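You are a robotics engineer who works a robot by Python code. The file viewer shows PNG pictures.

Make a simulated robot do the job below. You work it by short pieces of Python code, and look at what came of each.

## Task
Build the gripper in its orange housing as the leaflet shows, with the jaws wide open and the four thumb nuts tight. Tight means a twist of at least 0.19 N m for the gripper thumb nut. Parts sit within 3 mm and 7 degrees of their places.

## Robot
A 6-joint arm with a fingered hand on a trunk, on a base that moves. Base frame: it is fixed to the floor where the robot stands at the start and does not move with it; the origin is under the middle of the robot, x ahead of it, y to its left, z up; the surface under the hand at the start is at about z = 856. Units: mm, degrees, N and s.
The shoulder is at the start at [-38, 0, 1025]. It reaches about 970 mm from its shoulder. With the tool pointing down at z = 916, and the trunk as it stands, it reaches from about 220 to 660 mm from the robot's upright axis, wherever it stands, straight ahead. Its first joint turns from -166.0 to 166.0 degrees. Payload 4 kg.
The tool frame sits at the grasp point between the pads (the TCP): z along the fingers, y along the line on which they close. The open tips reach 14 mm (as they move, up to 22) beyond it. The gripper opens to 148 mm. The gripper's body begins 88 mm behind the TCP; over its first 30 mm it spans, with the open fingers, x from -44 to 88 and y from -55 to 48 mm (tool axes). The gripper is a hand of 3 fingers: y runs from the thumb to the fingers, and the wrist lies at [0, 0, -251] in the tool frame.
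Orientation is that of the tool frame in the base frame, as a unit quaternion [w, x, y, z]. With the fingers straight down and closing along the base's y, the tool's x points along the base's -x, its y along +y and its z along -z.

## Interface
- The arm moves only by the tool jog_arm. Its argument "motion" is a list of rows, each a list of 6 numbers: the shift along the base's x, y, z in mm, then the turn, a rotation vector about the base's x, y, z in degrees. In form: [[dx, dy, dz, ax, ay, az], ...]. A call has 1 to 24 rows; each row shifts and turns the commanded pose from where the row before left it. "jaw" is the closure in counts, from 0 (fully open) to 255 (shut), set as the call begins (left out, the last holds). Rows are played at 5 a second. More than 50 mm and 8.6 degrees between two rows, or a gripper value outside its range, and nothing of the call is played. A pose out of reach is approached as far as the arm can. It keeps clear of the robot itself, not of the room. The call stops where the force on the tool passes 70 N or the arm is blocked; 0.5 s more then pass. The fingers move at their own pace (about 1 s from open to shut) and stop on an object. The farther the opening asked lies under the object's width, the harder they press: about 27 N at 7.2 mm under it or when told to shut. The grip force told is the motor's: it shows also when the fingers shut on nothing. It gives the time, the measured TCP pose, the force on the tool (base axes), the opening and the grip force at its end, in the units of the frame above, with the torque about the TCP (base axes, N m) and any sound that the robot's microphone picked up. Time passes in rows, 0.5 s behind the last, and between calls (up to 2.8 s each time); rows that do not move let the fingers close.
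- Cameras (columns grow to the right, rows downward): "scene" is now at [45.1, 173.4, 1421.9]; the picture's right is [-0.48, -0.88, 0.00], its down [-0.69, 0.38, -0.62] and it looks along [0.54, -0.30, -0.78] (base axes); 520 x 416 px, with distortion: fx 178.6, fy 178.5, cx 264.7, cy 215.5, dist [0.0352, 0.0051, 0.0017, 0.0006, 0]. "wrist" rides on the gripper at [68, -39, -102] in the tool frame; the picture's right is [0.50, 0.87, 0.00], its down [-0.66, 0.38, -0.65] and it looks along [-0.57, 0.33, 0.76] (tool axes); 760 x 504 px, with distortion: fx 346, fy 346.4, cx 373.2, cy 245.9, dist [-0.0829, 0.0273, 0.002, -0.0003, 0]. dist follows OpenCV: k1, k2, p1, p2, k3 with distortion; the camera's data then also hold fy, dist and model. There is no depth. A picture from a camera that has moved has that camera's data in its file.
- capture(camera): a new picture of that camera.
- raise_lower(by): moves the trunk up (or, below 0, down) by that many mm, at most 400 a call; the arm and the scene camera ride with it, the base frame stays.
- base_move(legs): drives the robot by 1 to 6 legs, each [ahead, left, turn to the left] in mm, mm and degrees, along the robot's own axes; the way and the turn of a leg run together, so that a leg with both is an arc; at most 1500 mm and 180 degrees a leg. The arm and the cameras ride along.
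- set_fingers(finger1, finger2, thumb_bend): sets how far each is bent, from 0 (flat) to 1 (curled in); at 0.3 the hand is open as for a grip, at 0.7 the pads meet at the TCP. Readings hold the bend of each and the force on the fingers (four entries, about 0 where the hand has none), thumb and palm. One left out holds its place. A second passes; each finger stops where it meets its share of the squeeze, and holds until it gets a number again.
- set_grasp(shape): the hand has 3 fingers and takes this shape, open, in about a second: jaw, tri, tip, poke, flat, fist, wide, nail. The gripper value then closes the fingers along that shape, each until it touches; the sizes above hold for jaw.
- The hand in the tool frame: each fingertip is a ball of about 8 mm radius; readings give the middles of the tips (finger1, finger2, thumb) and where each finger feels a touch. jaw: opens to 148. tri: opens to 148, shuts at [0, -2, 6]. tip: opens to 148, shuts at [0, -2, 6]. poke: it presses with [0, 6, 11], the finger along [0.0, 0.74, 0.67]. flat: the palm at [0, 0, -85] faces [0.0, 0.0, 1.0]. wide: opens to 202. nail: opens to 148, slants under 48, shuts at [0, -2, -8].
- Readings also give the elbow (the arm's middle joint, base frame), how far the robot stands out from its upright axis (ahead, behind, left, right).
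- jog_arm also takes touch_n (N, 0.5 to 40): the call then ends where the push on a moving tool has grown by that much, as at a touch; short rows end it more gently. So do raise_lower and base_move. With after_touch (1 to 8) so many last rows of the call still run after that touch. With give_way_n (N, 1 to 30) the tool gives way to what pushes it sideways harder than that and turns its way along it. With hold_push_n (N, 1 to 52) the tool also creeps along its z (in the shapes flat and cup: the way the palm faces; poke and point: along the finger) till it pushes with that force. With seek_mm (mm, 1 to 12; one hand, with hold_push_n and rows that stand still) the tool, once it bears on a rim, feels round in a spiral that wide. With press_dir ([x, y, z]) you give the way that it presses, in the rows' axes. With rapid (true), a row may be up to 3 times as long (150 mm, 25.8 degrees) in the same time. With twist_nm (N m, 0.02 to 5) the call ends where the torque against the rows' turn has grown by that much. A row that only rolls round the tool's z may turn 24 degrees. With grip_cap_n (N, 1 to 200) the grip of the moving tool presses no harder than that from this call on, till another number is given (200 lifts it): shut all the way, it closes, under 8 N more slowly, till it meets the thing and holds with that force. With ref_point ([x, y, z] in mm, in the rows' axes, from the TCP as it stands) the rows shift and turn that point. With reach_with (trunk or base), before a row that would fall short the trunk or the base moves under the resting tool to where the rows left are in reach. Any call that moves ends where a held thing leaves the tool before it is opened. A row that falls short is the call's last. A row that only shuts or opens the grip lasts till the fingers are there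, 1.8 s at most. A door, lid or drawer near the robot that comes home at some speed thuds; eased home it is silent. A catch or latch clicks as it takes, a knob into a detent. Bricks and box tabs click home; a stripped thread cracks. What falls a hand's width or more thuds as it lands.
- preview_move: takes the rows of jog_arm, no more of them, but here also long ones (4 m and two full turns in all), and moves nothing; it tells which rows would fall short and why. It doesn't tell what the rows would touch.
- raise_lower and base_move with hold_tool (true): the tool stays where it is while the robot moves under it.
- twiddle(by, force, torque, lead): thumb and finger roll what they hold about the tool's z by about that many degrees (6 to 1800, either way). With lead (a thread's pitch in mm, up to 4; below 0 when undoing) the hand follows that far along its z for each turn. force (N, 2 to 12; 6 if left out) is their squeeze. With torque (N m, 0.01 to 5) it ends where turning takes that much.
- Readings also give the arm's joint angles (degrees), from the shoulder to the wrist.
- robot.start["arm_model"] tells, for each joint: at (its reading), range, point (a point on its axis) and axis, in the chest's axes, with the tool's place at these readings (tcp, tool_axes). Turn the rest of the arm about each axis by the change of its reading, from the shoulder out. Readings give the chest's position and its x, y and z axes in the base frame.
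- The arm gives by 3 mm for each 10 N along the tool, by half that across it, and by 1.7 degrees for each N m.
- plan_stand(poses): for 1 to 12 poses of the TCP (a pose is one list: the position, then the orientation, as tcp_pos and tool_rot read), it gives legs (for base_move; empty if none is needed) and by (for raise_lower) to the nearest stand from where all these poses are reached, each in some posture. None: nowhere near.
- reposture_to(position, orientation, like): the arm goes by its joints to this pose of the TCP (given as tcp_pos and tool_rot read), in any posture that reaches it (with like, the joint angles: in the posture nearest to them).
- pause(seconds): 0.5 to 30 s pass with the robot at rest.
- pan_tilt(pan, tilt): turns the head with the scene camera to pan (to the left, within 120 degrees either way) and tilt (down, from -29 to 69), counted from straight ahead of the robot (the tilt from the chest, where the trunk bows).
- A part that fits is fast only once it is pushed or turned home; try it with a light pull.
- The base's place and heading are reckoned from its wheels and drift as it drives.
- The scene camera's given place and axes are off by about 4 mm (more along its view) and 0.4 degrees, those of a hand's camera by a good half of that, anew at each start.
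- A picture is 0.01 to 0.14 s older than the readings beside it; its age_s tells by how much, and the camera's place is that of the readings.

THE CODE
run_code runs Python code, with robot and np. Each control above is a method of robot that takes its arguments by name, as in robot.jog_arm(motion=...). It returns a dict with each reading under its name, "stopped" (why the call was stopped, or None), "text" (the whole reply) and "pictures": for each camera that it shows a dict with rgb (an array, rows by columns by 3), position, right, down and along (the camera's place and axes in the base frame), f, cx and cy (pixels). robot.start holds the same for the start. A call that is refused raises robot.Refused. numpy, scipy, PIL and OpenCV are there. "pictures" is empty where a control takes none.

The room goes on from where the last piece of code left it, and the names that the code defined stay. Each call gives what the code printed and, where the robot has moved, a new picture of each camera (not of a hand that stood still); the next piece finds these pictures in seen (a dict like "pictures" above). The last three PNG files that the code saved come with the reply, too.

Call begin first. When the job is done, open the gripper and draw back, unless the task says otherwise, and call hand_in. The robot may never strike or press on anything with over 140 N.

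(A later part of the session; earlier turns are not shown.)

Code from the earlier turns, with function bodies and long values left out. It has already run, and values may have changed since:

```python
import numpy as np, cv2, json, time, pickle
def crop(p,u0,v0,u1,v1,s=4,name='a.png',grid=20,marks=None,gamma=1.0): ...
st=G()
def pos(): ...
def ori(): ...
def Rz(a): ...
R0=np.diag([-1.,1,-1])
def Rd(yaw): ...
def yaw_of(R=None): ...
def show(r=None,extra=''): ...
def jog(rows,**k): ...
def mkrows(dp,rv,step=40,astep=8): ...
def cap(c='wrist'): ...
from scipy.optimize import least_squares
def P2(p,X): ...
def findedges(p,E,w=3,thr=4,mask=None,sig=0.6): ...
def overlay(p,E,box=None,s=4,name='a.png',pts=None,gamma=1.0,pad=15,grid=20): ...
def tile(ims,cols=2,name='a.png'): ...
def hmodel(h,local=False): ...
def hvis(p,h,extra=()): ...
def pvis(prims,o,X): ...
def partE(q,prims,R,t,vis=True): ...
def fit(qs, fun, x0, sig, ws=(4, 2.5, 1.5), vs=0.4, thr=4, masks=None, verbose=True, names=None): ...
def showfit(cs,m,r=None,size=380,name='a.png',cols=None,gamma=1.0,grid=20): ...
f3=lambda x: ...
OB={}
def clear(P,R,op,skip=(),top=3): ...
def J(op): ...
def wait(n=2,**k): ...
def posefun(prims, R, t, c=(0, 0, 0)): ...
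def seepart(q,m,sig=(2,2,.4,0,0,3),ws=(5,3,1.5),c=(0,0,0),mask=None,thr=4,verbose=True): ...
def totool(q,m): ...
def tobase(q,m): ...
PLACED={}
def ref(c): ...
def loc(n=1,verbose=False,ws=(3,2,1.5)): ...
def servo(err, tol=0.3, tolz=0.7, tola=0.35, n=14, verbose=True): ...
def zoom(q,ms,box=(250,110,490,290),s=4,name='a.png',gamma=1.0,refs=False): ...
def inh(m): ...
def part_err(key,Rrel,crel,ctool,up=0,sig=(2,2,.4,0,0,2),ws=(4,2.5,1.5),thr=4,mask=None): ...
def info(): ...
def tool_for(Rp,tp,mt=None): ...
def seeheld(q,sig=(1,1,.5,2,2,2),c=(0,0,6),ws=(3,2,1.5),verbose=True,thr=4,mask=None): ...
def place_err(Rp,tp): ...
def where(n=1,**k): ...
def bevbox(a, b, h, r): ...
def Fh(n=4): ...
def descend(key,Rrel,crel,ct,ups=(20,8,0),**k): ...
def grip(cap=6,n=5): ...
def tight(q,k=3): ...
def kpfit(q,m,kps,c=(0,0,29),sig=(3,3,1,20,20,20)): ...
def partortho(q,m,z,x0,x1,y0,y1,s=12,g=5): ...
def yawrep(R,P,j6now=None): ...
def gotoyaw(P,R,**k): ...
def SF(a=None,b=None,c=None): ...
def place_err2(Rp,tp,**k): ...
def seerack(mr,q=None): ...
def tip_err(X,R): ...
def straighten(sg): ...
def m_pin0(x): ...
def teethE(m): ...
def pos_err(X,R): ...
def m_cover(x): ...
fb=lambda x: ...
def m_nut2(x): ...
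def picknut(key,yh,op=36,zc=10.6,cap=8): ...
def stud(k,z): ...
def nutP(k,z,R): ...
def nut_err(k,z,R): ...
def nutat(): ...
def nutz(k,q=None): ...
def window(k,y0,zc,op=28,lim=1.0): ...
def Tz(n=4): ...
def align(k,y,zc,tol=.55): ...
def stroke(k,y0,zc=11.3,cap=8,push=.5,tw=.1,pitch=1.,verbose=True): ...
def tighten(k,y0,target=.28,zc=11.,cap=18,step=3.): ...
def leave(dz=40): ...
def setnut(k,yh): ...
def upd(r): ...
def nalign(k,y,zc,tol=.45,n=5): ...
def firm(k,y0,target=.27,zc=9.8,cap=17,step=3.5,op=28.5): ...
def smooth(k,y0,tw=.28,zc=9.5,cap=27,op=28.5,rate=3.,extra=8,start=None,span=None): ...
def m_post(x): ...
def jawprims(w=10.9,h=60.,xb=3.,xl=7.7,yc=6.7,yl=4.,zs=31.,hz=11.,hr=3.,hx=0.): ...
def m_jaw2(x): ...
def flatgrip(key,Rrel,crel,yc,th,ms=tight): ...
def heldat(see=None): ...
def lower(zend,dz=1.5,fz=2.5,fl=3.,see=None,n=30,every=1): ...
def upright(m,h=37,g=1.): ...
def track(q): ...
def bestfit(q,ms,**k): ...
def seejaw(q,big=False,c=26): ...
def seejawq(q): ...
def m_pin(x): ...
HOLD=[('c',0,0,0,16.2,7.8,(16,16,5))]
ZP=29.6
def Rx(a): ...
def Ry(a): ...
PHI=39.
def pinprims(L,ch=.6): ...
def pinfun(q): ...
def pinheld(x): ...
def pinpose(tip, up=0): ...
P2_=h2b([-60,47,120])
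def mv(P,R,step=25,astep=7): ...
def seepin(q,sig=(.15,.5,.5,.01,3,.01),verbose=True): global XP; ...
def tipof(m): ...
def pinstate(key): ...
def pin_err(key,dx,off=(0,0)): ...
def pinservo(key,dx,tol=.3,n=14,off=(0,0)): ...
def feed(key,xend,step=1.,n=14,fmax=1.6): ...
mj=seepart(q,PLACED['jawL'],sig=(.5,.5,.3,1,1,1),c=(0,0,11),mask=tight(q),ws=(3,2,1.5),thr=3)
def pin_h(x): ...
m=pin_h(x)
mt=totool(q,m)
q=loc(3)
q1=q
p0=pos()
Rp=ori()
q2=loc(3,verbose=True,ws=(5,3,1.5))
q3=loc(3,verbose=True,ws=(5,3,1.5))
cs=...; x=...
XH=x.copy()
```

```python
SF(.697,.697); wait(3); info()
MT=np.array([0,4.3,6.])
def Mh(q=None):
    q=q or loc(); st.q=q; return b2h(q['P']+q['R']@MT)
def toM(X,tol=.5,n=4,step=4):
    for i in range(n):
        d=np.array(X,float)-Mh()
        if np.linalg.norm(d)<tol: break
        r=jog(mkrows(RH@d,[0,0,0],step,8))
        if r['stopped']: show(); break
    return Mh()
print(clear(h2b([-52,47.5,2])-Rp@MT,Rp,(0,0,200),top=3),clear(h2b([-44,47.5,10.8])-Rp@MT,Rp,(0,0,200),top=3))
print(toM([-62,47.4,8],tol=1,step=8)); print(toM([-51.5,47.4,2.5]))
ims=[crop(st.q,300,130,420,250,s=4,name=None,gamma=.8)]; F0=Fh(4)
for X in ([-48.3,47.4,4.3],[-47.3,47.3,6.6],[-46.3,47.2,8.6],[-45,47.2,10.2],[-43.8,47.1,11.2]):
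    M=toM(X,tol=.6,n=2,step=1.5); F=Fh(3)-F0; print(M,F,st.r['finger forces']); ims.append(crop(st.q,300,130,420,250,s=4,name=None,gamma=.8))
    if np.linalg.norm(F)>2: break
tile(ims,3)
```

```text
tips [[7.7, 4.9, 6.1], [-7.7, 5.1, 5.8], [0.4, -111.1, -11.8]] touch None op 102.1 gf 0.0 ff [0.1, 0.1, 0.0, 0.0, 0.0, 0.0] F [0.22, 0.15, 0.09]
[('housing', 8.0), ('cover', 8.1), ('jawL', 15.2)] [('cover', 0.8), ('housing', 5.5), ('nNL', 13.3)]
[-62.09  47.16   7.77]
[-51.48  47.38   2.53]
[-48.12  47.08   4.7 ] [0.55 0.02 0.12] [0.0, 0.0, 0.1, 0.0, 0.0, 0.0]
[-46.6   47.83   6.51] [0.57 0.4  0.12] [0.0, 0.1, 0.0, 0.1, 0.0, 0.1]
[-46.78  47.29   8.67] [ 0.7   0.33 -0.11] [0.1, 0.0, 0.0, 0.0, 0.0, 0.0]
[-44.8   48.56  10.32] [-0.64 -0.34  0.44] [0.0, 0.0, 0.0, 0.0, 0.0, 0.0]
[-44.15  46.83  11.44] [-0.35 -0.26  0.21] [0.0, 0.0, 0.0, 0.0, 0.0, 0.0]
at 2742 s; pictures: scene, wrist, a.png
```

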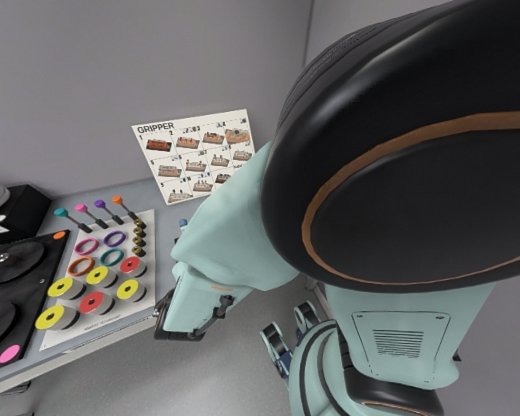

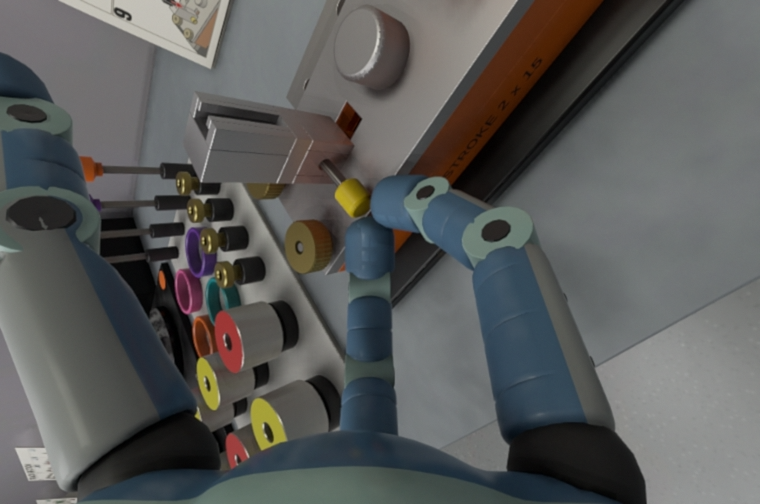

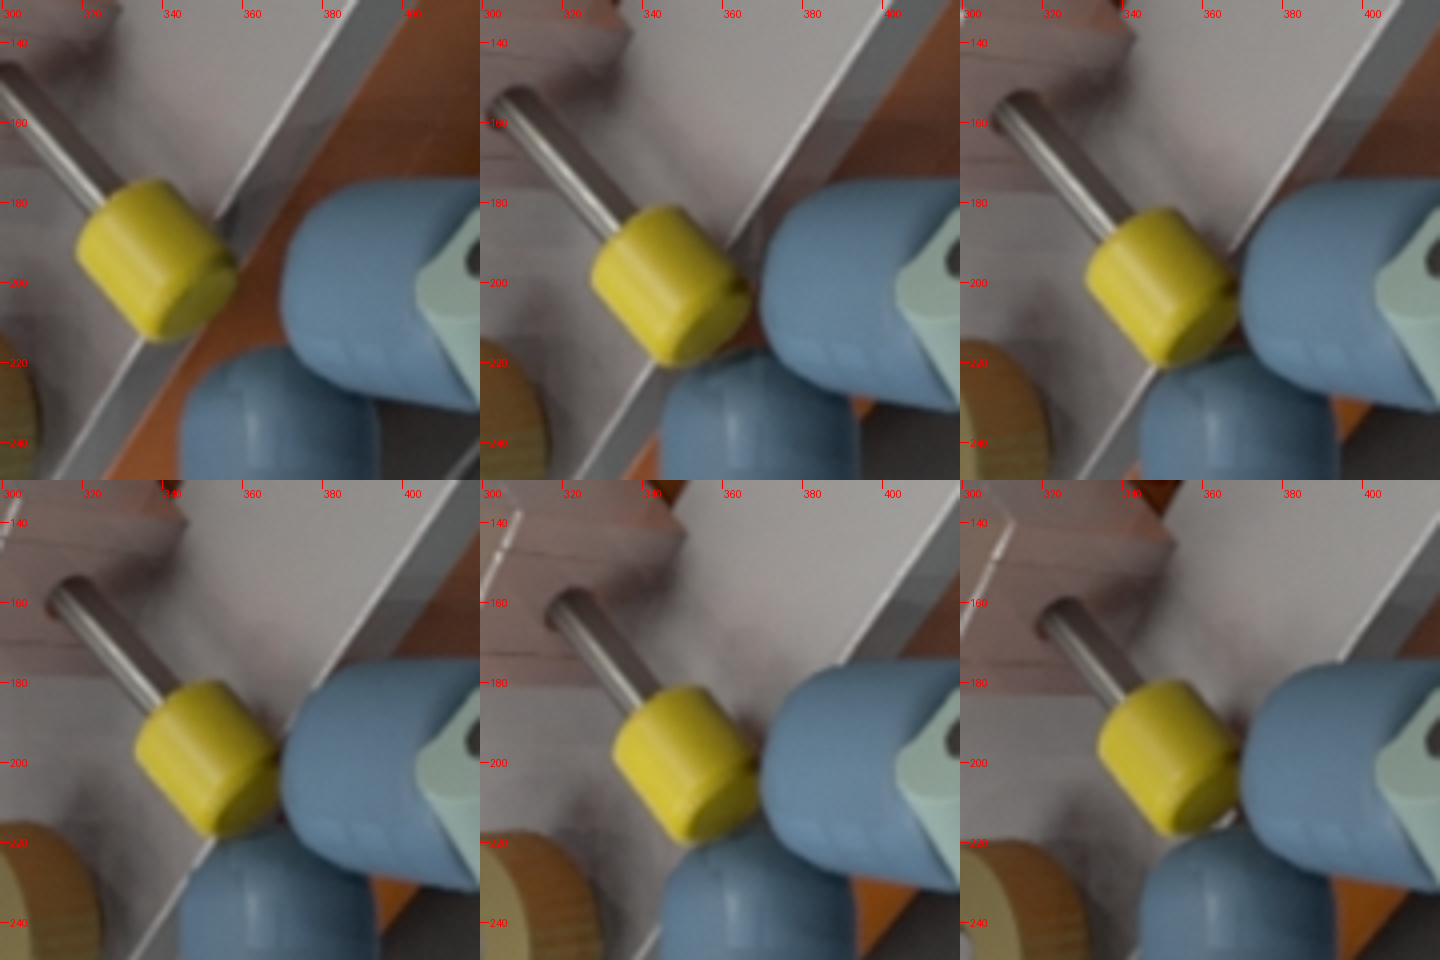

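```python
print(clear(h2b([-30,47.1,17.8])-Rp@MT,Rp,(0,0,200),top=3))
print(toM([-46,47.1,14],tol=1,n=1,step=2)); print(toM([-45.5,47.1,17.8],tol=.5,step=2))
ims=[crop(st.q,300,130,420,250,s=4,name=None,gamma=.8)]; F0=Fh(4)
for i in range(14):
    M=Mh(); d=np.array([1.6,0,0]); d[1:]=np.clip(np.array([47.1,17.8])-M[1:],-.6,.6)*(np.abs(np.array([47.1,17.8])-M[1:])>.5)
    r=jog([list(RH@d)]+[[0]*6]); F=Fh(3)-F0; M=Mh(); print(M,F,st.r['finger forces'][:2])
    if i%3==2: ims.append(crop(st.q,300,130,420,250,s=4,name=None,gamma=.8))
    if np.linalg.norm(F)>2.5: break
ims.append(crop(st.q,300,130,420,250,s=4,name=None,gamma=.8)); tile(ims,3); info()
```

```text
[('cover', 1.9), ('nNL', 3.4), ('housing', 9.5)]
[-46.6   46.76  13.8 ]
[-45.33  46.59  17.5 ]
[-44.14  47.2   17.72] [ 0.44  0.06 -0.3 ] [0.1, 0.1]
[-42.54  47.44  17.52] [ 0.02 -0.28 -0.33] [0.2, 0.0]
[-41.22  46.8   17.54] [ 0.5   0.26 -0.22] [0.0, 0.0]
[-39.42  47.09  17.51] [ 0.3   0.04 -0.56] [0.0, 0.0]
[-37.69  46.32  17.62] [ 0.26  0.   -0.6 ] [0.1, 0.0]
[-36.33  46.89  17.58] [ 0.01  0.15 -0.33] [0.0, 0.0]
[-34.89  46.38  18.47] [ 0.45  0.11 -0.77] [0.0, 0.0]
[-33.25  47.9   17.47] [ 0.38  0.09 -0.68] [0.1, 0.0]
[-31.37  47.2   17.51] [ 0.24  0.01 -0.57] [0.1, 0.1]
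[-29.55  46.45  17.61] [-0.05  0.13 -0.26] [0.0, 0.1]
[-28.32  47.02  17.58] [-0.33  0.2  -0.04] [0.0, 0.2]
[-27.17  46.91  17.82] [-1.1  -0.26 -0.67] [0.9, 0.8]
[-26.25  47.49  17.52] [-3.8   0.55 -0.06] [1.9, 2.7]
   tips [[10.3, 5.7, 7.6], [-7.8, 6.0, 5.8], [0.4, -111.1, -11.8]] touch [[6.0, 1.0, 10.4], [-3.1, 1.7, 10.6], None] op 102.6 gf 2.6 ff [1.9, 2.7, 0.0, 0.0, 0.0, 0.1] F [-3.91, 1.03, 0.4]
at 2763 s; pictures: scene, wrist, a.png
```

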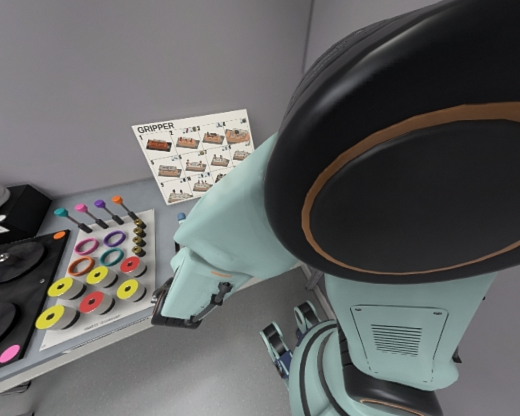

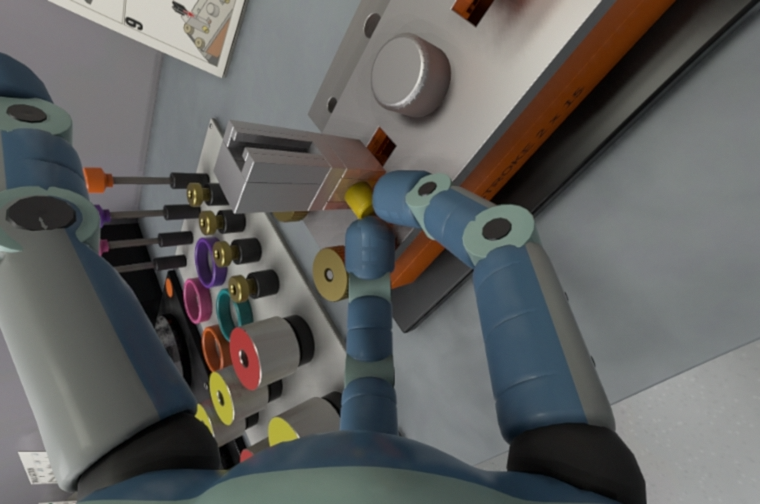

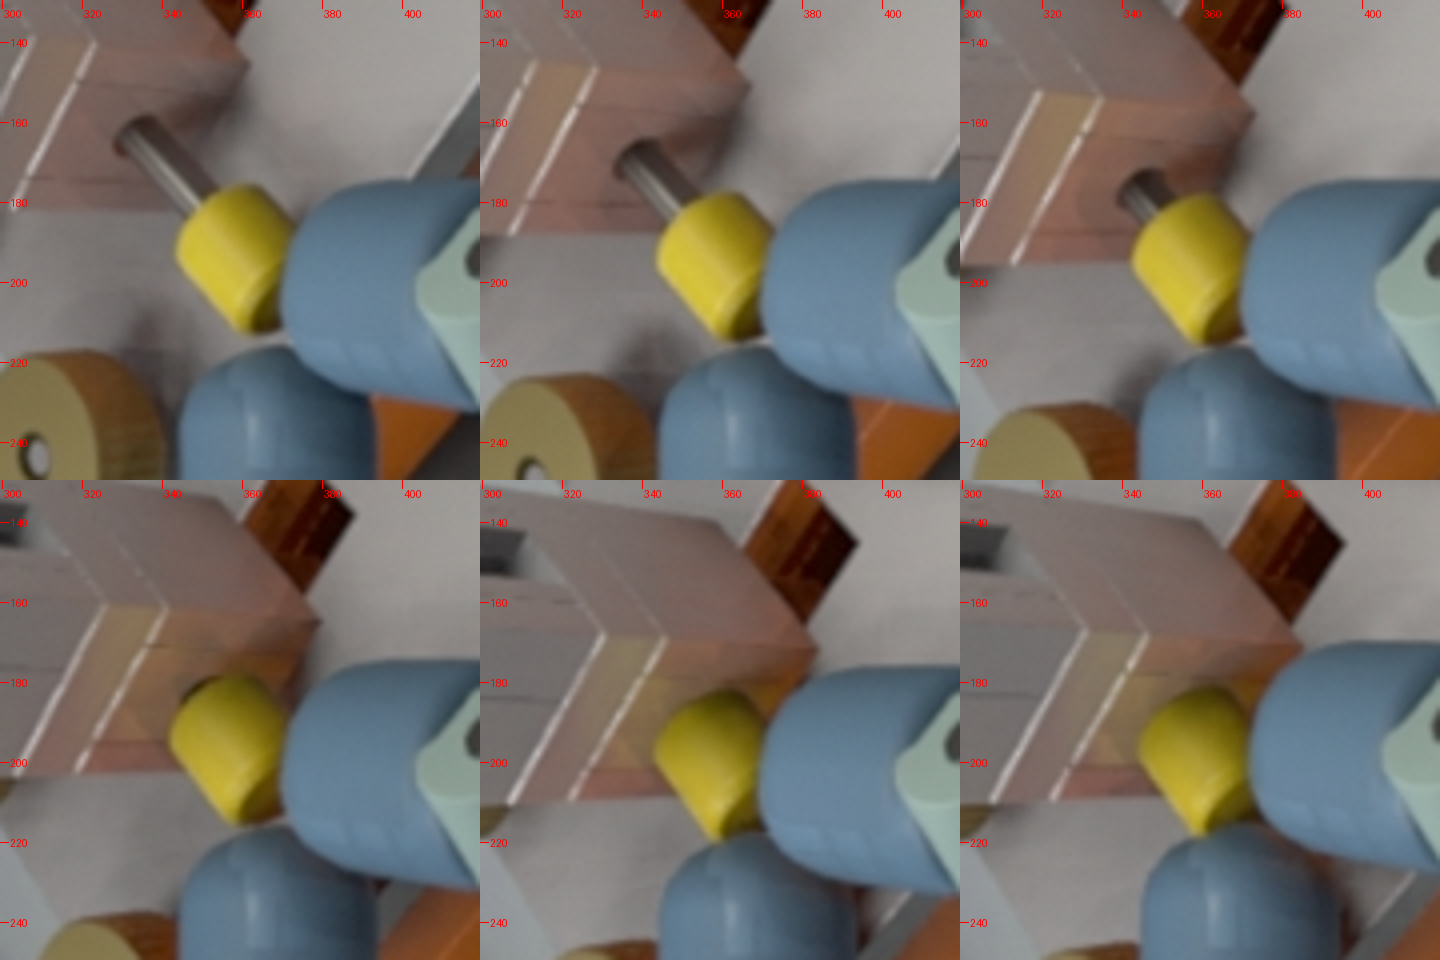

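```python
jog([list(RH@[-4,0,0.5])]*5); wait(1); q1=loc(3)
p0=pos(); mv(p0+RH@[0,-35,12],Rp,step=15); wait(1); q2=loc(3)
def head_h(x):
    p,R,t=pin_h(x); return [p[0]],R,t
x,cs=fit([q1,q2],head_h,[13.5,47.1,18.8,0,0],[2,.4,.3,1,1],ws=(4,2,1.5),vs=.1,masks=[tight(q) for q in (q1,q2)],thr=3)
f=posefun(*PLACED['jawL'],c=(0,0,11)); xj,cs2=fit([q1,q2],f,np.zeros(6),(.5,.5,.3,1,1,1),ws=(3,2,1.5),vs=.1,masks=[tight(q) for q in (q1,q2)],thr=3); mj=f(xj)
print(inh(mj),'head front at',x[0]-24.5,'jaw face',b2h(mj[2]+mj[1]@[0,-10.9,10.9]))
PLACED['jawL']=OB['jawL']=mj; PLACED['pinL']=OB['pinL']=pin_h(x)
showfit(cs,head_h(x),size=600,cols=2,r=20)
```

```text
NEW stopped in row 4 the held thing left the tool; the commanded pose is now the measured one t 2764.0
  fit  [14.27 47.05 18.65  0.69  1.96] +- [0.32 0.33 0.27 0.64 0.69] n=33 in=21 med=0.33
  fit  [ 0.66 -0.28  0.09  0.22 -0.05  0.17] +- [0.15 0.11 0.11 0.08 0.11 0.19] n=161 in=121 med=0.25
h [ 1.07 46.84  8.  ] yaw -89.42 tilt [-0.54 -0.23] head front at -10.227998644031361 jaw face [-9.93 46.68 18.8 ]
at 2766 s; pictures: scene, wrist, a.png
```

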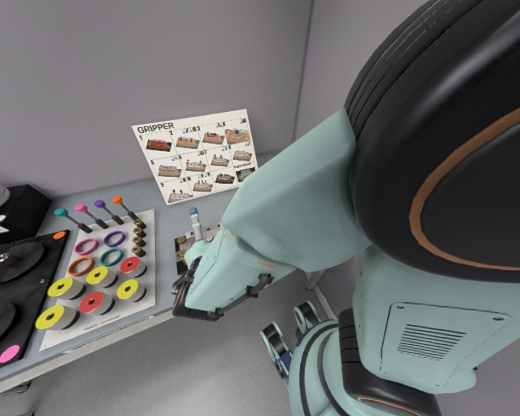

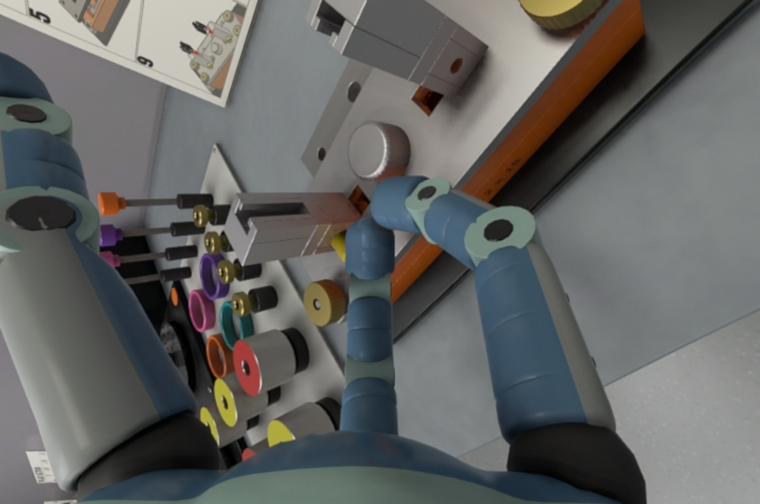

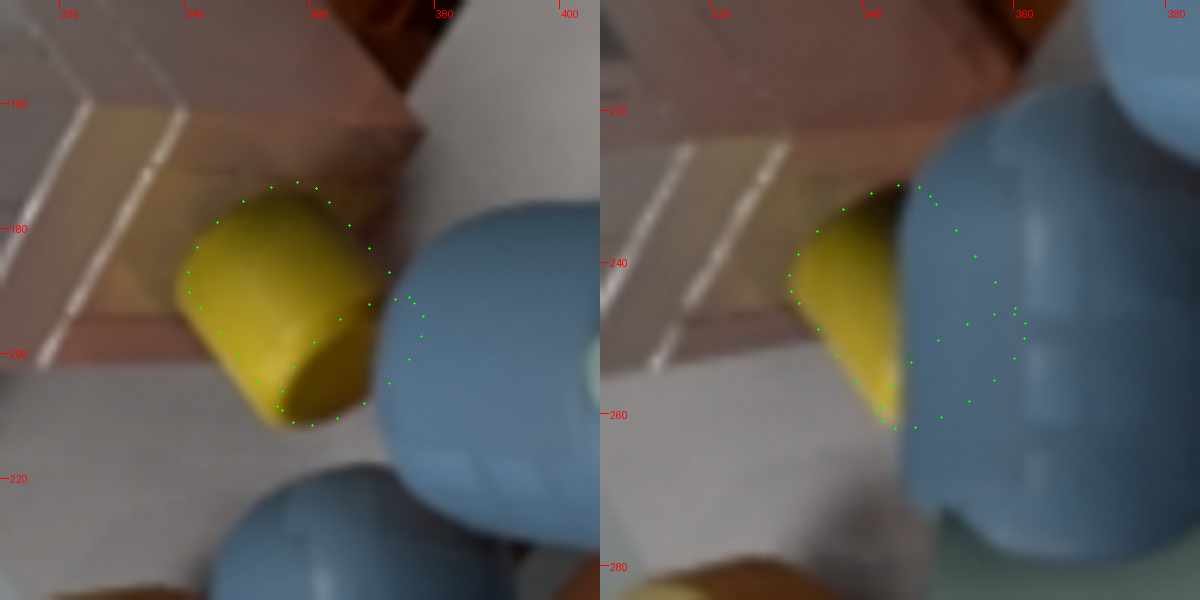

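```python
mv(pos()+RH@[-25,20,10],Rp,step=10); mv(pos()+RH@[0,15,35],Rp,step=12); show()
P=pos().copy(); rows=[]
for X in ([-64,-47.5,68],[-55,-47.5,28],[-52,-47.5,12],[-28,-47.5,26]):
    Pn=h2b(X); rows.append([float(v) for v in list(Pn-P)+[0,0,0]]); P=Pn
print(robot.preview_move(motion=rows)['text'])
print(robot.start['arm_model'])
```

```text
t=2768 P [349.9, 238.9, 985.1] yaw 83.0 z [0.779, -0.096, -0.619] F [0.1, -0.1, -0.2] T [-0.03, 0.02, -0.01] op 102.4 gf 0.1 ff [0.0, 0.1, 0.1, 0.0, 0.0, 0.1]  
would fall short: row 1, 2, 3, 4 (row 1: joint 3 at its end (1 is at the shoulder); short by 19.0 mm and 0.0 degrees; the last pose is in reach with the trunk moved by -50.0 mm; with reach_with the robot looks for a place from which the rows are in reach)
fingertips at the last pose, as now bent (base frame): [[367.0, 134.0, 921.0], [369.0, 150.0, 921.0], [426.0, 134.0, 1023.0]]
{'at': [-15.37, -10.93, 0.0, 95.37, -2.86, 85.13, -74.65], 'range': [[-164.0, 164.0], [-84.0, 118.0], [0.0, 0.0], [2.0, 147.0], [-164.0, 164.0], [-115.0, 115.0], [-172.0, 172.0]], 'point': [[30.0, 0.0, -167.5], [30.0, 0.0, 0.0], [9.5, -5.6, 110.3], [-2.4, -8.9, 374.8], [100.2, 19.3, 423.4], [325.7, 81.3, 446.1], [338.8, 81.3, 377.4]], 'axis': [[0.0, 0.0, -1.0], [-0.265, 0.9642, 0.0], [0.0, 0.0, 0.0], [-0.265, 0.9642, 0.0], [0.9597, 0.2638, 0.0969], [-0.2601, 0.9643, -0.0496], [0.1876, 0.0, -0.9823]], 'slides': [False, False, False, False, False, False, False], 'tcp': [372.7, 81.3, 199.9], 'tool_axes': [[-0.9823, 0.0, -0.1876], [0.0, 1.0, 0.0], [0.1876, 0.0, -0.9823]]}
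at 2769 s; pictures: scene, wrist
```

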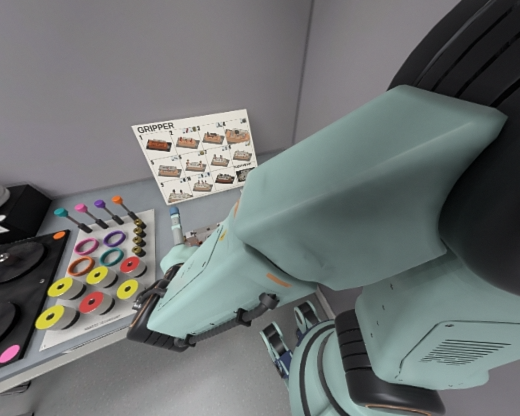

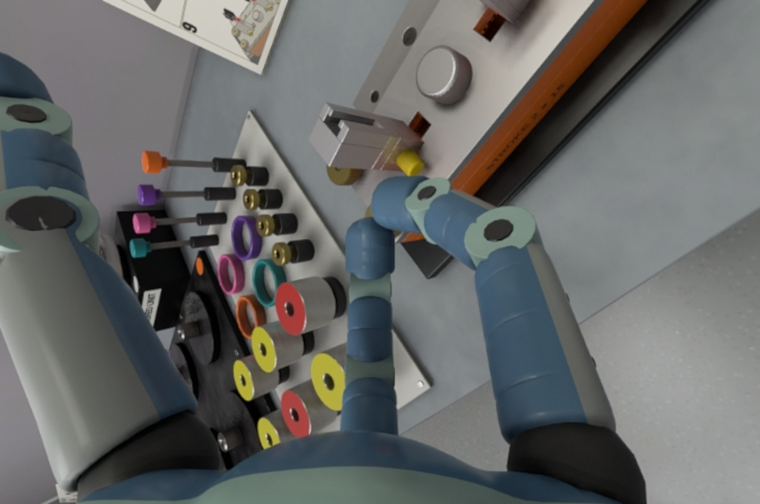

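```python
mv(P2_,Rd(82.6),step=15,astep=5); wait(4,jaw=J(100),grip_cap_n=8); mv(h2b([-20,0,130]),Rd(20)); mv(h2b([-20,0,125]),Rd(-37.3)); show()
ims=[]
for pan,tilt in ((-120,60),(120,60),(-120,20),(120,20)):
    upd(robot.pan_tilt(pan=pan,tilt=tilt)); p=cap('scene'); ims.append(p['rgb']); globals()['SC%d_%d'%(pan+200,tilt)]=p
upd(robot.pan_tilt(pan=-28.8,tilt=51.8)); tile(ims,2); print(st.r['stands out'],st.r['robot x, y, heading'])
```

```text
t=2777 P [380.9, 187.2, 1028.8] yaw -37.1 z [-0.004, 0.001, -1.0] F [-0.3, 0.0, -0.2] T [-0.02, -0.01, 0.03] op 99.1 gf 0.0 ff [0.1, 0.0, 0.0, 0.0, 0.0, 0.0]  
[462.0, 313.0, 356.0, 260.0] [-2.3, -0.4, -0.1]
at 2793 s; pictures: scene, wrist, a.png
```

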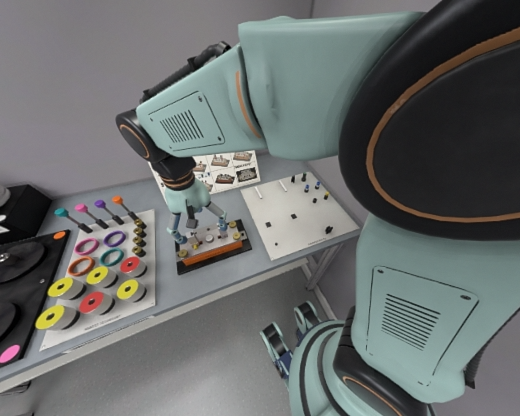

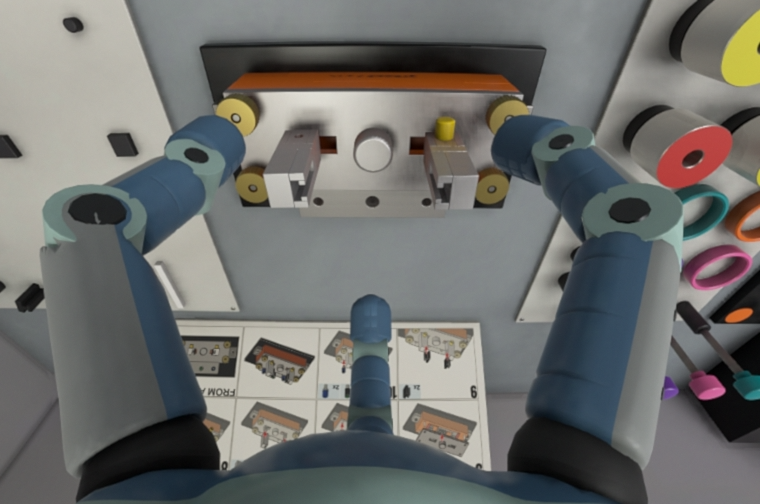

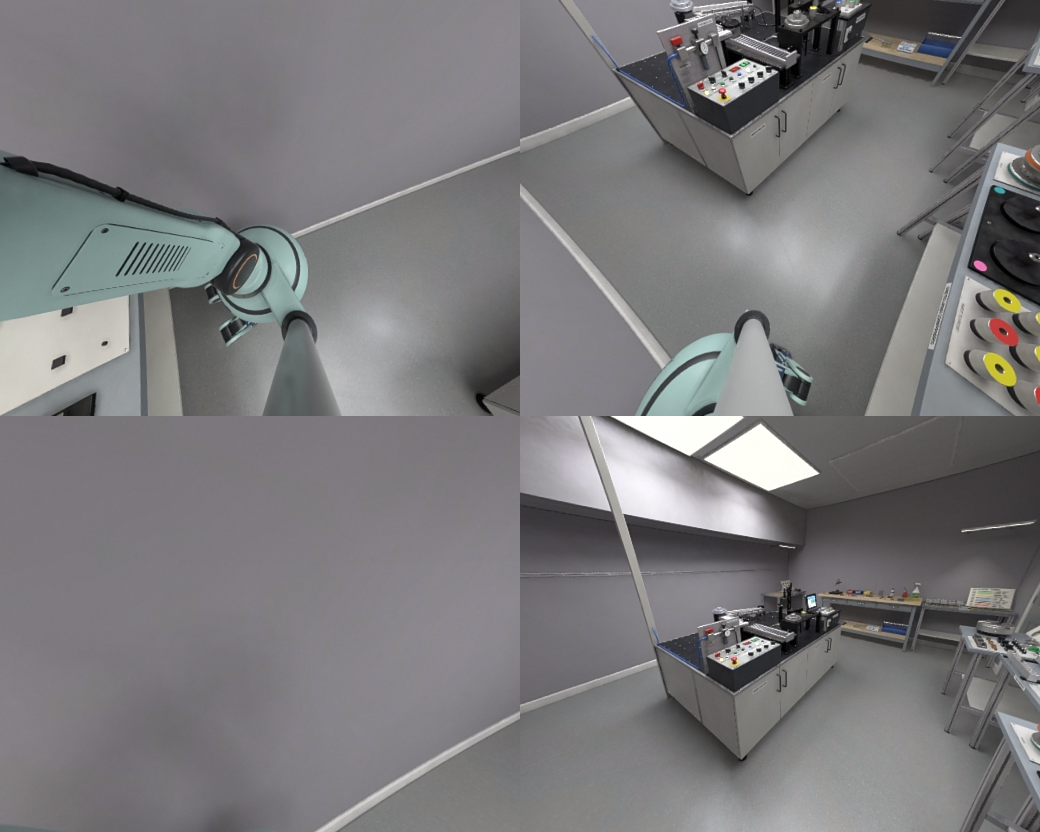

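```python
src='''
def rebase(dx,dy,dth):
    # the world as the robot now reckons it: turn by dth about the housing, shift by dx,dy
    global OH,RH,TH
    Q=Rz(dth); c=OH.copy(); d=np.array([dx,dy,0.]); f=lambda m:(m[0],Q@m[1],Q@(np.array(m[2])-c)+c+d)
    memo={}
    def g(m):
        if id(m) not in memo: memo[id(m)]=(m,f(m))
        return memo[id(m)][1]
    for D in (OB,PLACED):
        for k in D: D[k]=g(D[k])
    st.extra=[g(m) for m in st.extra]
    H[0]+=dx; H[1]+=dy; H[3]+=dth; OH=H[:3].copy(); TH=H[3]; RH=Rz(TH)
def register(q):
    x=np.zeros(3); mask=fingermask(q); c0=OH.copy()
    def cam(x):
        Q=Rz(-x[2]); return camat(q,Q@(q['P']-c0-[x[0],x[1],0])+c0,Q@q['R'])
    for w in (10,6,3,2):
        c=cam(x); E,vis=ref(c); pt,n,ok,b=findedges(c,E,w=w,thr=6,mask=mask); q['_g']=c['_g']; ok&=vis
        def res(y):
            e=((P2(cam(y),E[ok,:3])-pt[ok])*n[ok]).sum(1); f=.3*max(1,w-1); return np.sign(e)*np.sqrt(np.log1p((e/f)**2))
        x=least_squares(res,x).x
    e=((P2(cam(x),E[ok,:3])-pt[ok])*n[ok]).sum(1); print('  register',x,len(e),np.median(np.abs(e))); return x
'''
open('lib24.py','w').write(src); exec(src)
print(register(snap(2)))
r=upd(robot.base_move(legs=[[-90,14,0]])); show(); print(r['robot x, y, heading'],r['stands out'])
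wait(2); mv(h2b([-20,0,115]),Rd(-37.3)); wait(2)
q=snap(3); x=register(q); E,v=ref(q); overlay(q,E[v],box=(150,0,600,280),s=3)
```

```text
register [0.36 0.16 0.08] 246 0.2299942005916853
[0.36 0.16 0.08]
 t=2794 P [290.2, 204.7, 1029.0] yaw -36.7 z [-0.004, -0.001, -1.0] F [0.0, 0.0, 0.4] T [0.01, -0.01, -0.01] op 99.1 gf 0.0 ff [0.0, 0.1, 0.1, 0.1, 0.0, 0.1]  
[-89.6, 15.5, 0.2] [461.0, 313.0, 357.0, 260.0]
  register [-1.69  0.55  0.11] 243 0.2267826694448764
at 2797 s; pictures: scene, wrist, a.png
```

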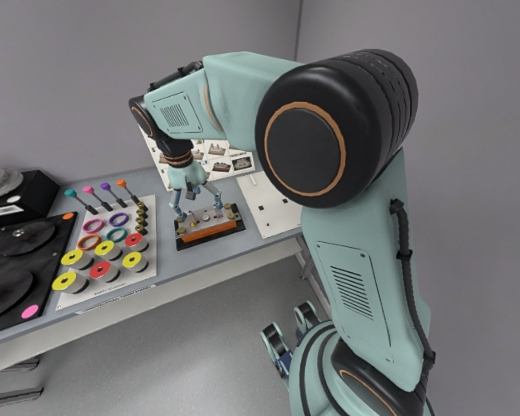

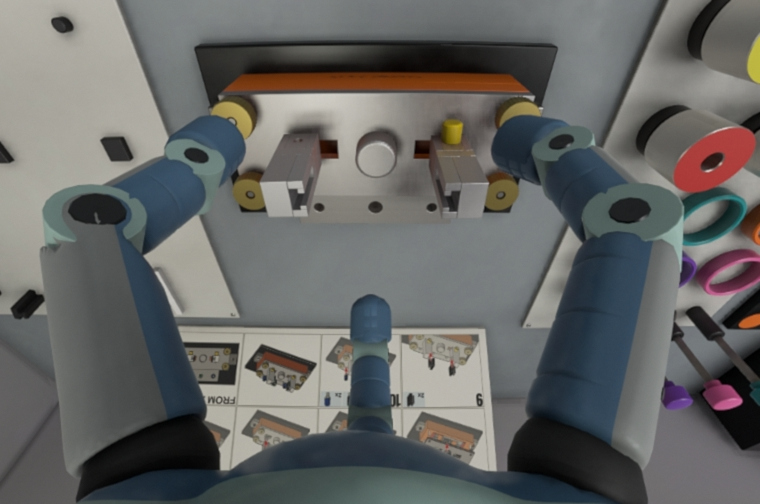

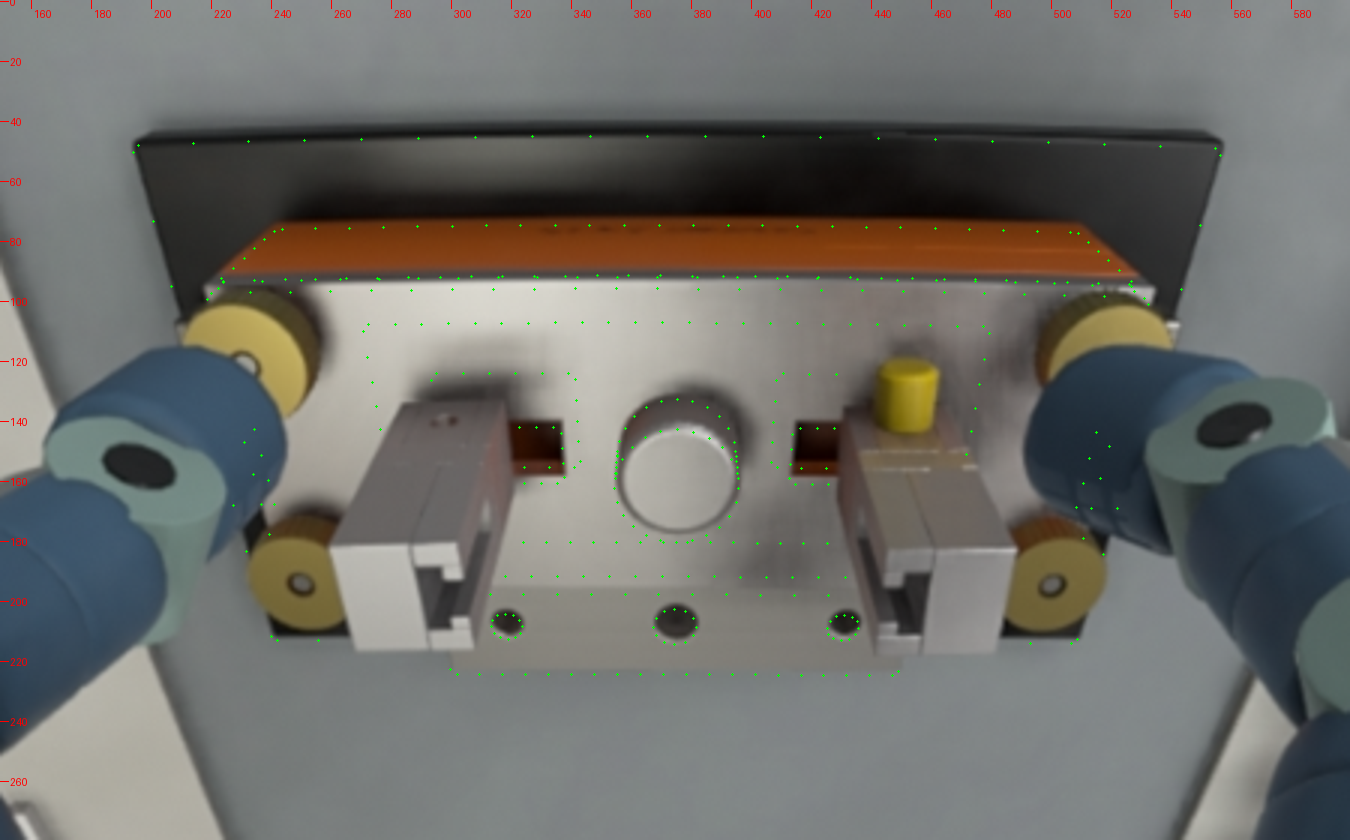

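```python
src='''
def ref(c):
    E=hmodel(H); v=hvis(c,H)
    if st.hide is not None: v&=~st.hide(hmodel(H,True))
    for m in st.extra:
        e,w=partE(c,*m); E=np.vstack([E,e]); v=np.r_[v,w]
    ms=list(PLACED.values())+([tobase(c,st.held)] if st.held is not None else [])
    for m in ms:
        o=m[1].T@(c['position']-m[2]); v&=pvis(m[0],o,(E[:,:3]-m[2])@m[1])
    return E,v
def yawrep(R,P,j6now=None):
    bx,by,_=st.r['robot x, y, heading']
    y=yaw_of(R); j1=-np.degrees(np.arctan2(P[1]-by,P[0]+38-bx))
    c=[(y+k*360,-(y+k*360)-j1-90) for k in (-1,0,1)]
    if j6now is not None: return min(c,key=lambda a:abs(a[1]-j6now))
    return min(c,key=lambda a:abs(a[1]))
'''
open('lib25.py','w').write(src); exec(src)
x=register(q); rebase(*x); print(OH,TH); q=loc(2,verbose=True)
Rpick=Rz(TH-180)@Rx(PHI)@R0; CTP=np.array([0.3,7.0,7.8])
P=OB['pin2'][2]+[0,0,ZP]-Rpick@CTP; print(P,clear(P,Rpick,(22,22,22),skip=('pin2',),top=4),clear(P+[0,0,40],Rpick,(22,22,22),top=2))
mv(pos()+[0,0,15],None); wait(4,jaw=J(22),grip_cap_n=8)
mv([395,20,1030],Rd(-110)); mv([395,-200,1000],Rd(TH-180)); mv(P+[0,25,75],Rpick,step=15,astep=6); show(); print(st.r['joint angles'])
SF(.63,.63,.64); wait(2); info()
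mv(P+[0,0,35],Rpick,step=10); wait(1)
q=snap(2); m=seepart(q,OB['pin2'],sig=(3,3,.5,0,0,0),ws=(8,4,2,1.5),mask=tight(q)); print(m[2]-OB['pin2'][2]); zoom(q,[m],box=(260,80,480,300),s=4)
```

```text
register [-1.69  0.55  0.11] 235 0.22519900881886293
[399.42 185.5  902.69] -7.2222408091120185
  loc n=237 in=180 med=0.21 d [-0.01 -0.03  0.01 -0.04  0.01 -0.09] P_h [-18.76  -2.29 113.49] yaw_h -29.92 z [-0.0018, -0.0035, -1.0]
[ 396.62 -307.96  888.56] [('hold1', -6.2), ('sheet', 5.3), ('fit2', 25.1), ('fit1', 43.9)] [('pin2', 17.4), ('hold1', 31.4)]
 t=2807 P [397.2, -281.9, 963.7] yaw 173.1 z [-0.077, -0.624, -0.777] F [0.6, -0.7, 1.0] T [0.0, 0.03, 0.04] op 21.7 gf 0.0 ff [0.0, 0.0, 0.0, 0.0, 0.0, 0.0]  
[15.7, 24.8, 0.0, 86.5, -42.4, 60.1, 104.4]
   tips [[18.0, 11.4, 5.6], [-17.9, 10.1, 6.4], [1.0, -18.9, 6.2]] touch None op 19.5 gf 0.0 ff [0.1, 0.1, 0.0, 0.1, 0.0, 0.0] F [0.04, 0.25, 0.19]
  fit  [ 1.22  1.52 -0.33  0.    0.    0.  ] +- [0.19 0.22 0.26 0.   0.   0.  ] n=57 in=51 med=0.13
[ 1.22  1.52 -0.33]
at 2810 s; pictures: scene, wrist, a.png
```

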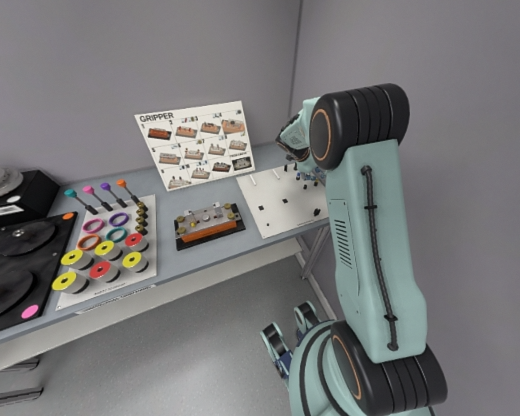

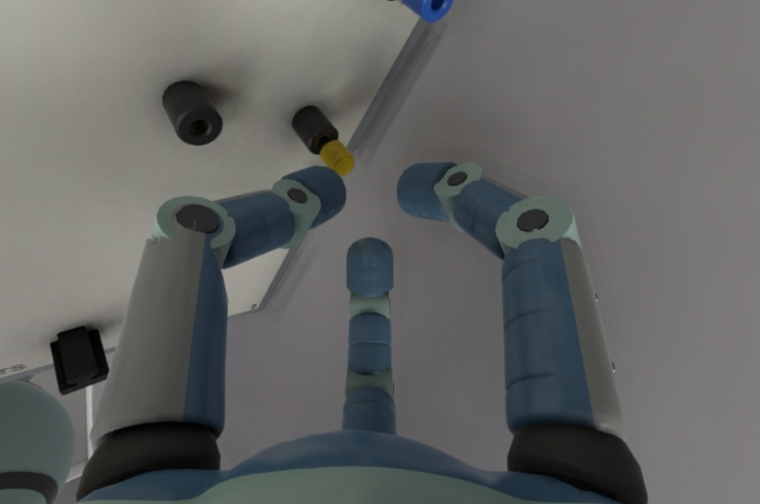

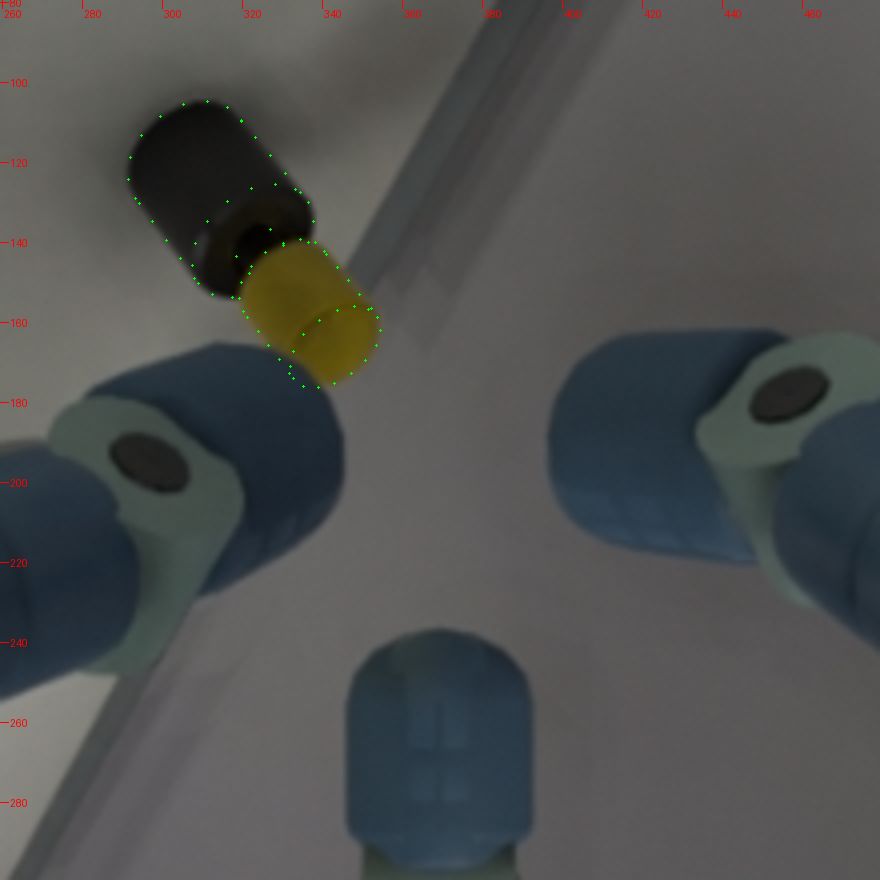

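```python
OB['pin2']=m; OB['hold1']=(HOLD,np.eye(3),OB['hold1'][2]+[1,1,0])
for az in range(-40,41,8):
    R=Rz(TH-180+az)@Rx(PHI)@R0; P=m[2]+[0,0,ZP]-R@CTP
    print(az,clear(P,R,(22,22,22),skip=('pin2','sheet'),top=3))
```

```text
-40 [('fit1', -2.5), ('hold1', 16.9), ('sens', 24.7)]
-32 [('fit1', 8.5), ('hold1', 10.9), ('fit2', 25.7)]
-24 [('hold1', 4.4), ('fit1', 19.6), ('fit2', 24.1)]
-16 [('hold1', -1.8), ('fit2', 23.2), ('fit1', 30.3)]
-8 [('hold1', -5.9), ('fit2', 23.3), ('fit1', 40.4)]
0 [('hold1', -6.5), ('fit2', 24.3), ('fit1', 42.1)]
8 [('hold1', -5.8), ('fit2', 25.9), ('fit1', 39.6)]
16 [('hold1', -1.6), ('fit2', 27.4), ('fit1', 38.1)]
24 [('hold1', 4.7), ('fit2', 29.4), ('fit1', 37.6)]
32 [('hold1', 11.2), ('fit2', 32.0), ('wall', 35.7)]
40 [('hold1', 17.2), ('wall', 29.2), ('fit2', 34.9)]
at 2810 s; pictures: none, as the robot has not moved
```

```python
Rpick=Rz(TH-180+30)@Rx(PHI)@R0; CTP=np.array([0.3,6.7,7.7]); P=OB['pin2'][2]+[0,0,ZP]-Rpick@CTP
mv(P+[0,0,35],Rpick,step=10,astep=5); wait(1)
descend('pin2',Rpick,(0,0,ZP),CTP,ups=(22,12,5,0),sig=(2,2,.4,0,0,0),mask=tight)
servo(part_err('pin2',Rpick,(0,0,ZP),CTP,sig=(2,2,.4,0,0,0),mask=tight),tol=.3,tolz=.4,tola=.6)
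mt=totool(st.q,st.m); print('pinch point in tool',mt[2]+mt[1][:,2]*ZP); m0=st.m
SF(.665,.665); wait(1); SF(.705,.705); wait(2); info()
for i in range(3):
    r=jog([[0,0,2.5]]*3); assert not r['stopped']
info()
XP=np.array([.2,6.7,7.9,0,39,24.5]); q=snap(3); m=seepin(q,sig=(.3,1,1,.01,5,.01)); zoom(q,[m],box=(290,130,450,270),s=6)
def offaxis(n=6):
    T=[];B=[]
    for i in range(n):
        r=wait(1); T.append(np.mean(r['touch'][:2],0)); B.append(np.mean(r['fingertips'][:2],0))
    d=np.mean(T,0)-np.mean(B,0); a=np.radians(XP[4]); print('  ball',np.mean(B,0),'touch',np.mean(T,0),'perp',d[1]*np.cos(a)+d[2]*np.sin(a),r['finger forces'][:2])
offaxis()
```

```text
servo [0.92, 0.41] left [ 0.4  -0.11 -0.25  0.24  0.35  0.17]
  servo [0.42, 0.68, 0.57, 0.46, 0.44, 0.41, 0.27] left [-0.24  0.13 -0.16 -0.07 -0.04  0.15]
pinch point in tool [0.16 6.45 7.68]
   tips [[12.2, 7.0, 6.9], [-12.1, 6.5, 8.9], [1.0, -18.9, 6.2]] touch [[5.2, 7.2, 8.4], [-4.8, 7.3, 7.4], None] op 14.3 gf 1.6 ff [2.0, 2.1, 0.1, 0.1, 0.0, 0.0] F [0.18, 0.15, 1.5]
   tips [[13.2, 6.5, 8.3], [-12.3, 6.1, 7.8], [1.0, -18.9, 6.2]] touch [[7.9, 6.9, 8.4], [-4.6, 5.9, 8.5], None] op 14.2 gf 1.8 ff [1.9, 1.9, 0.1, 0.0, 0.0, 0.0] F [-0.2, -0.4, -0.1]
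  fit  [ 0.29  5.97  8.89 -0.   37.11 24.5 ] +- [0.2  0.15 0.34 0.01 0.36 0.01] n=42 in=23 med=0.45
  ball [0.45 6.3  8.05] touch [0.88 6.66 7.98] perp 0.24551664057082212 [1.8, 1.9]
at 2826 s; pictures: scene, wrist, a.png
```

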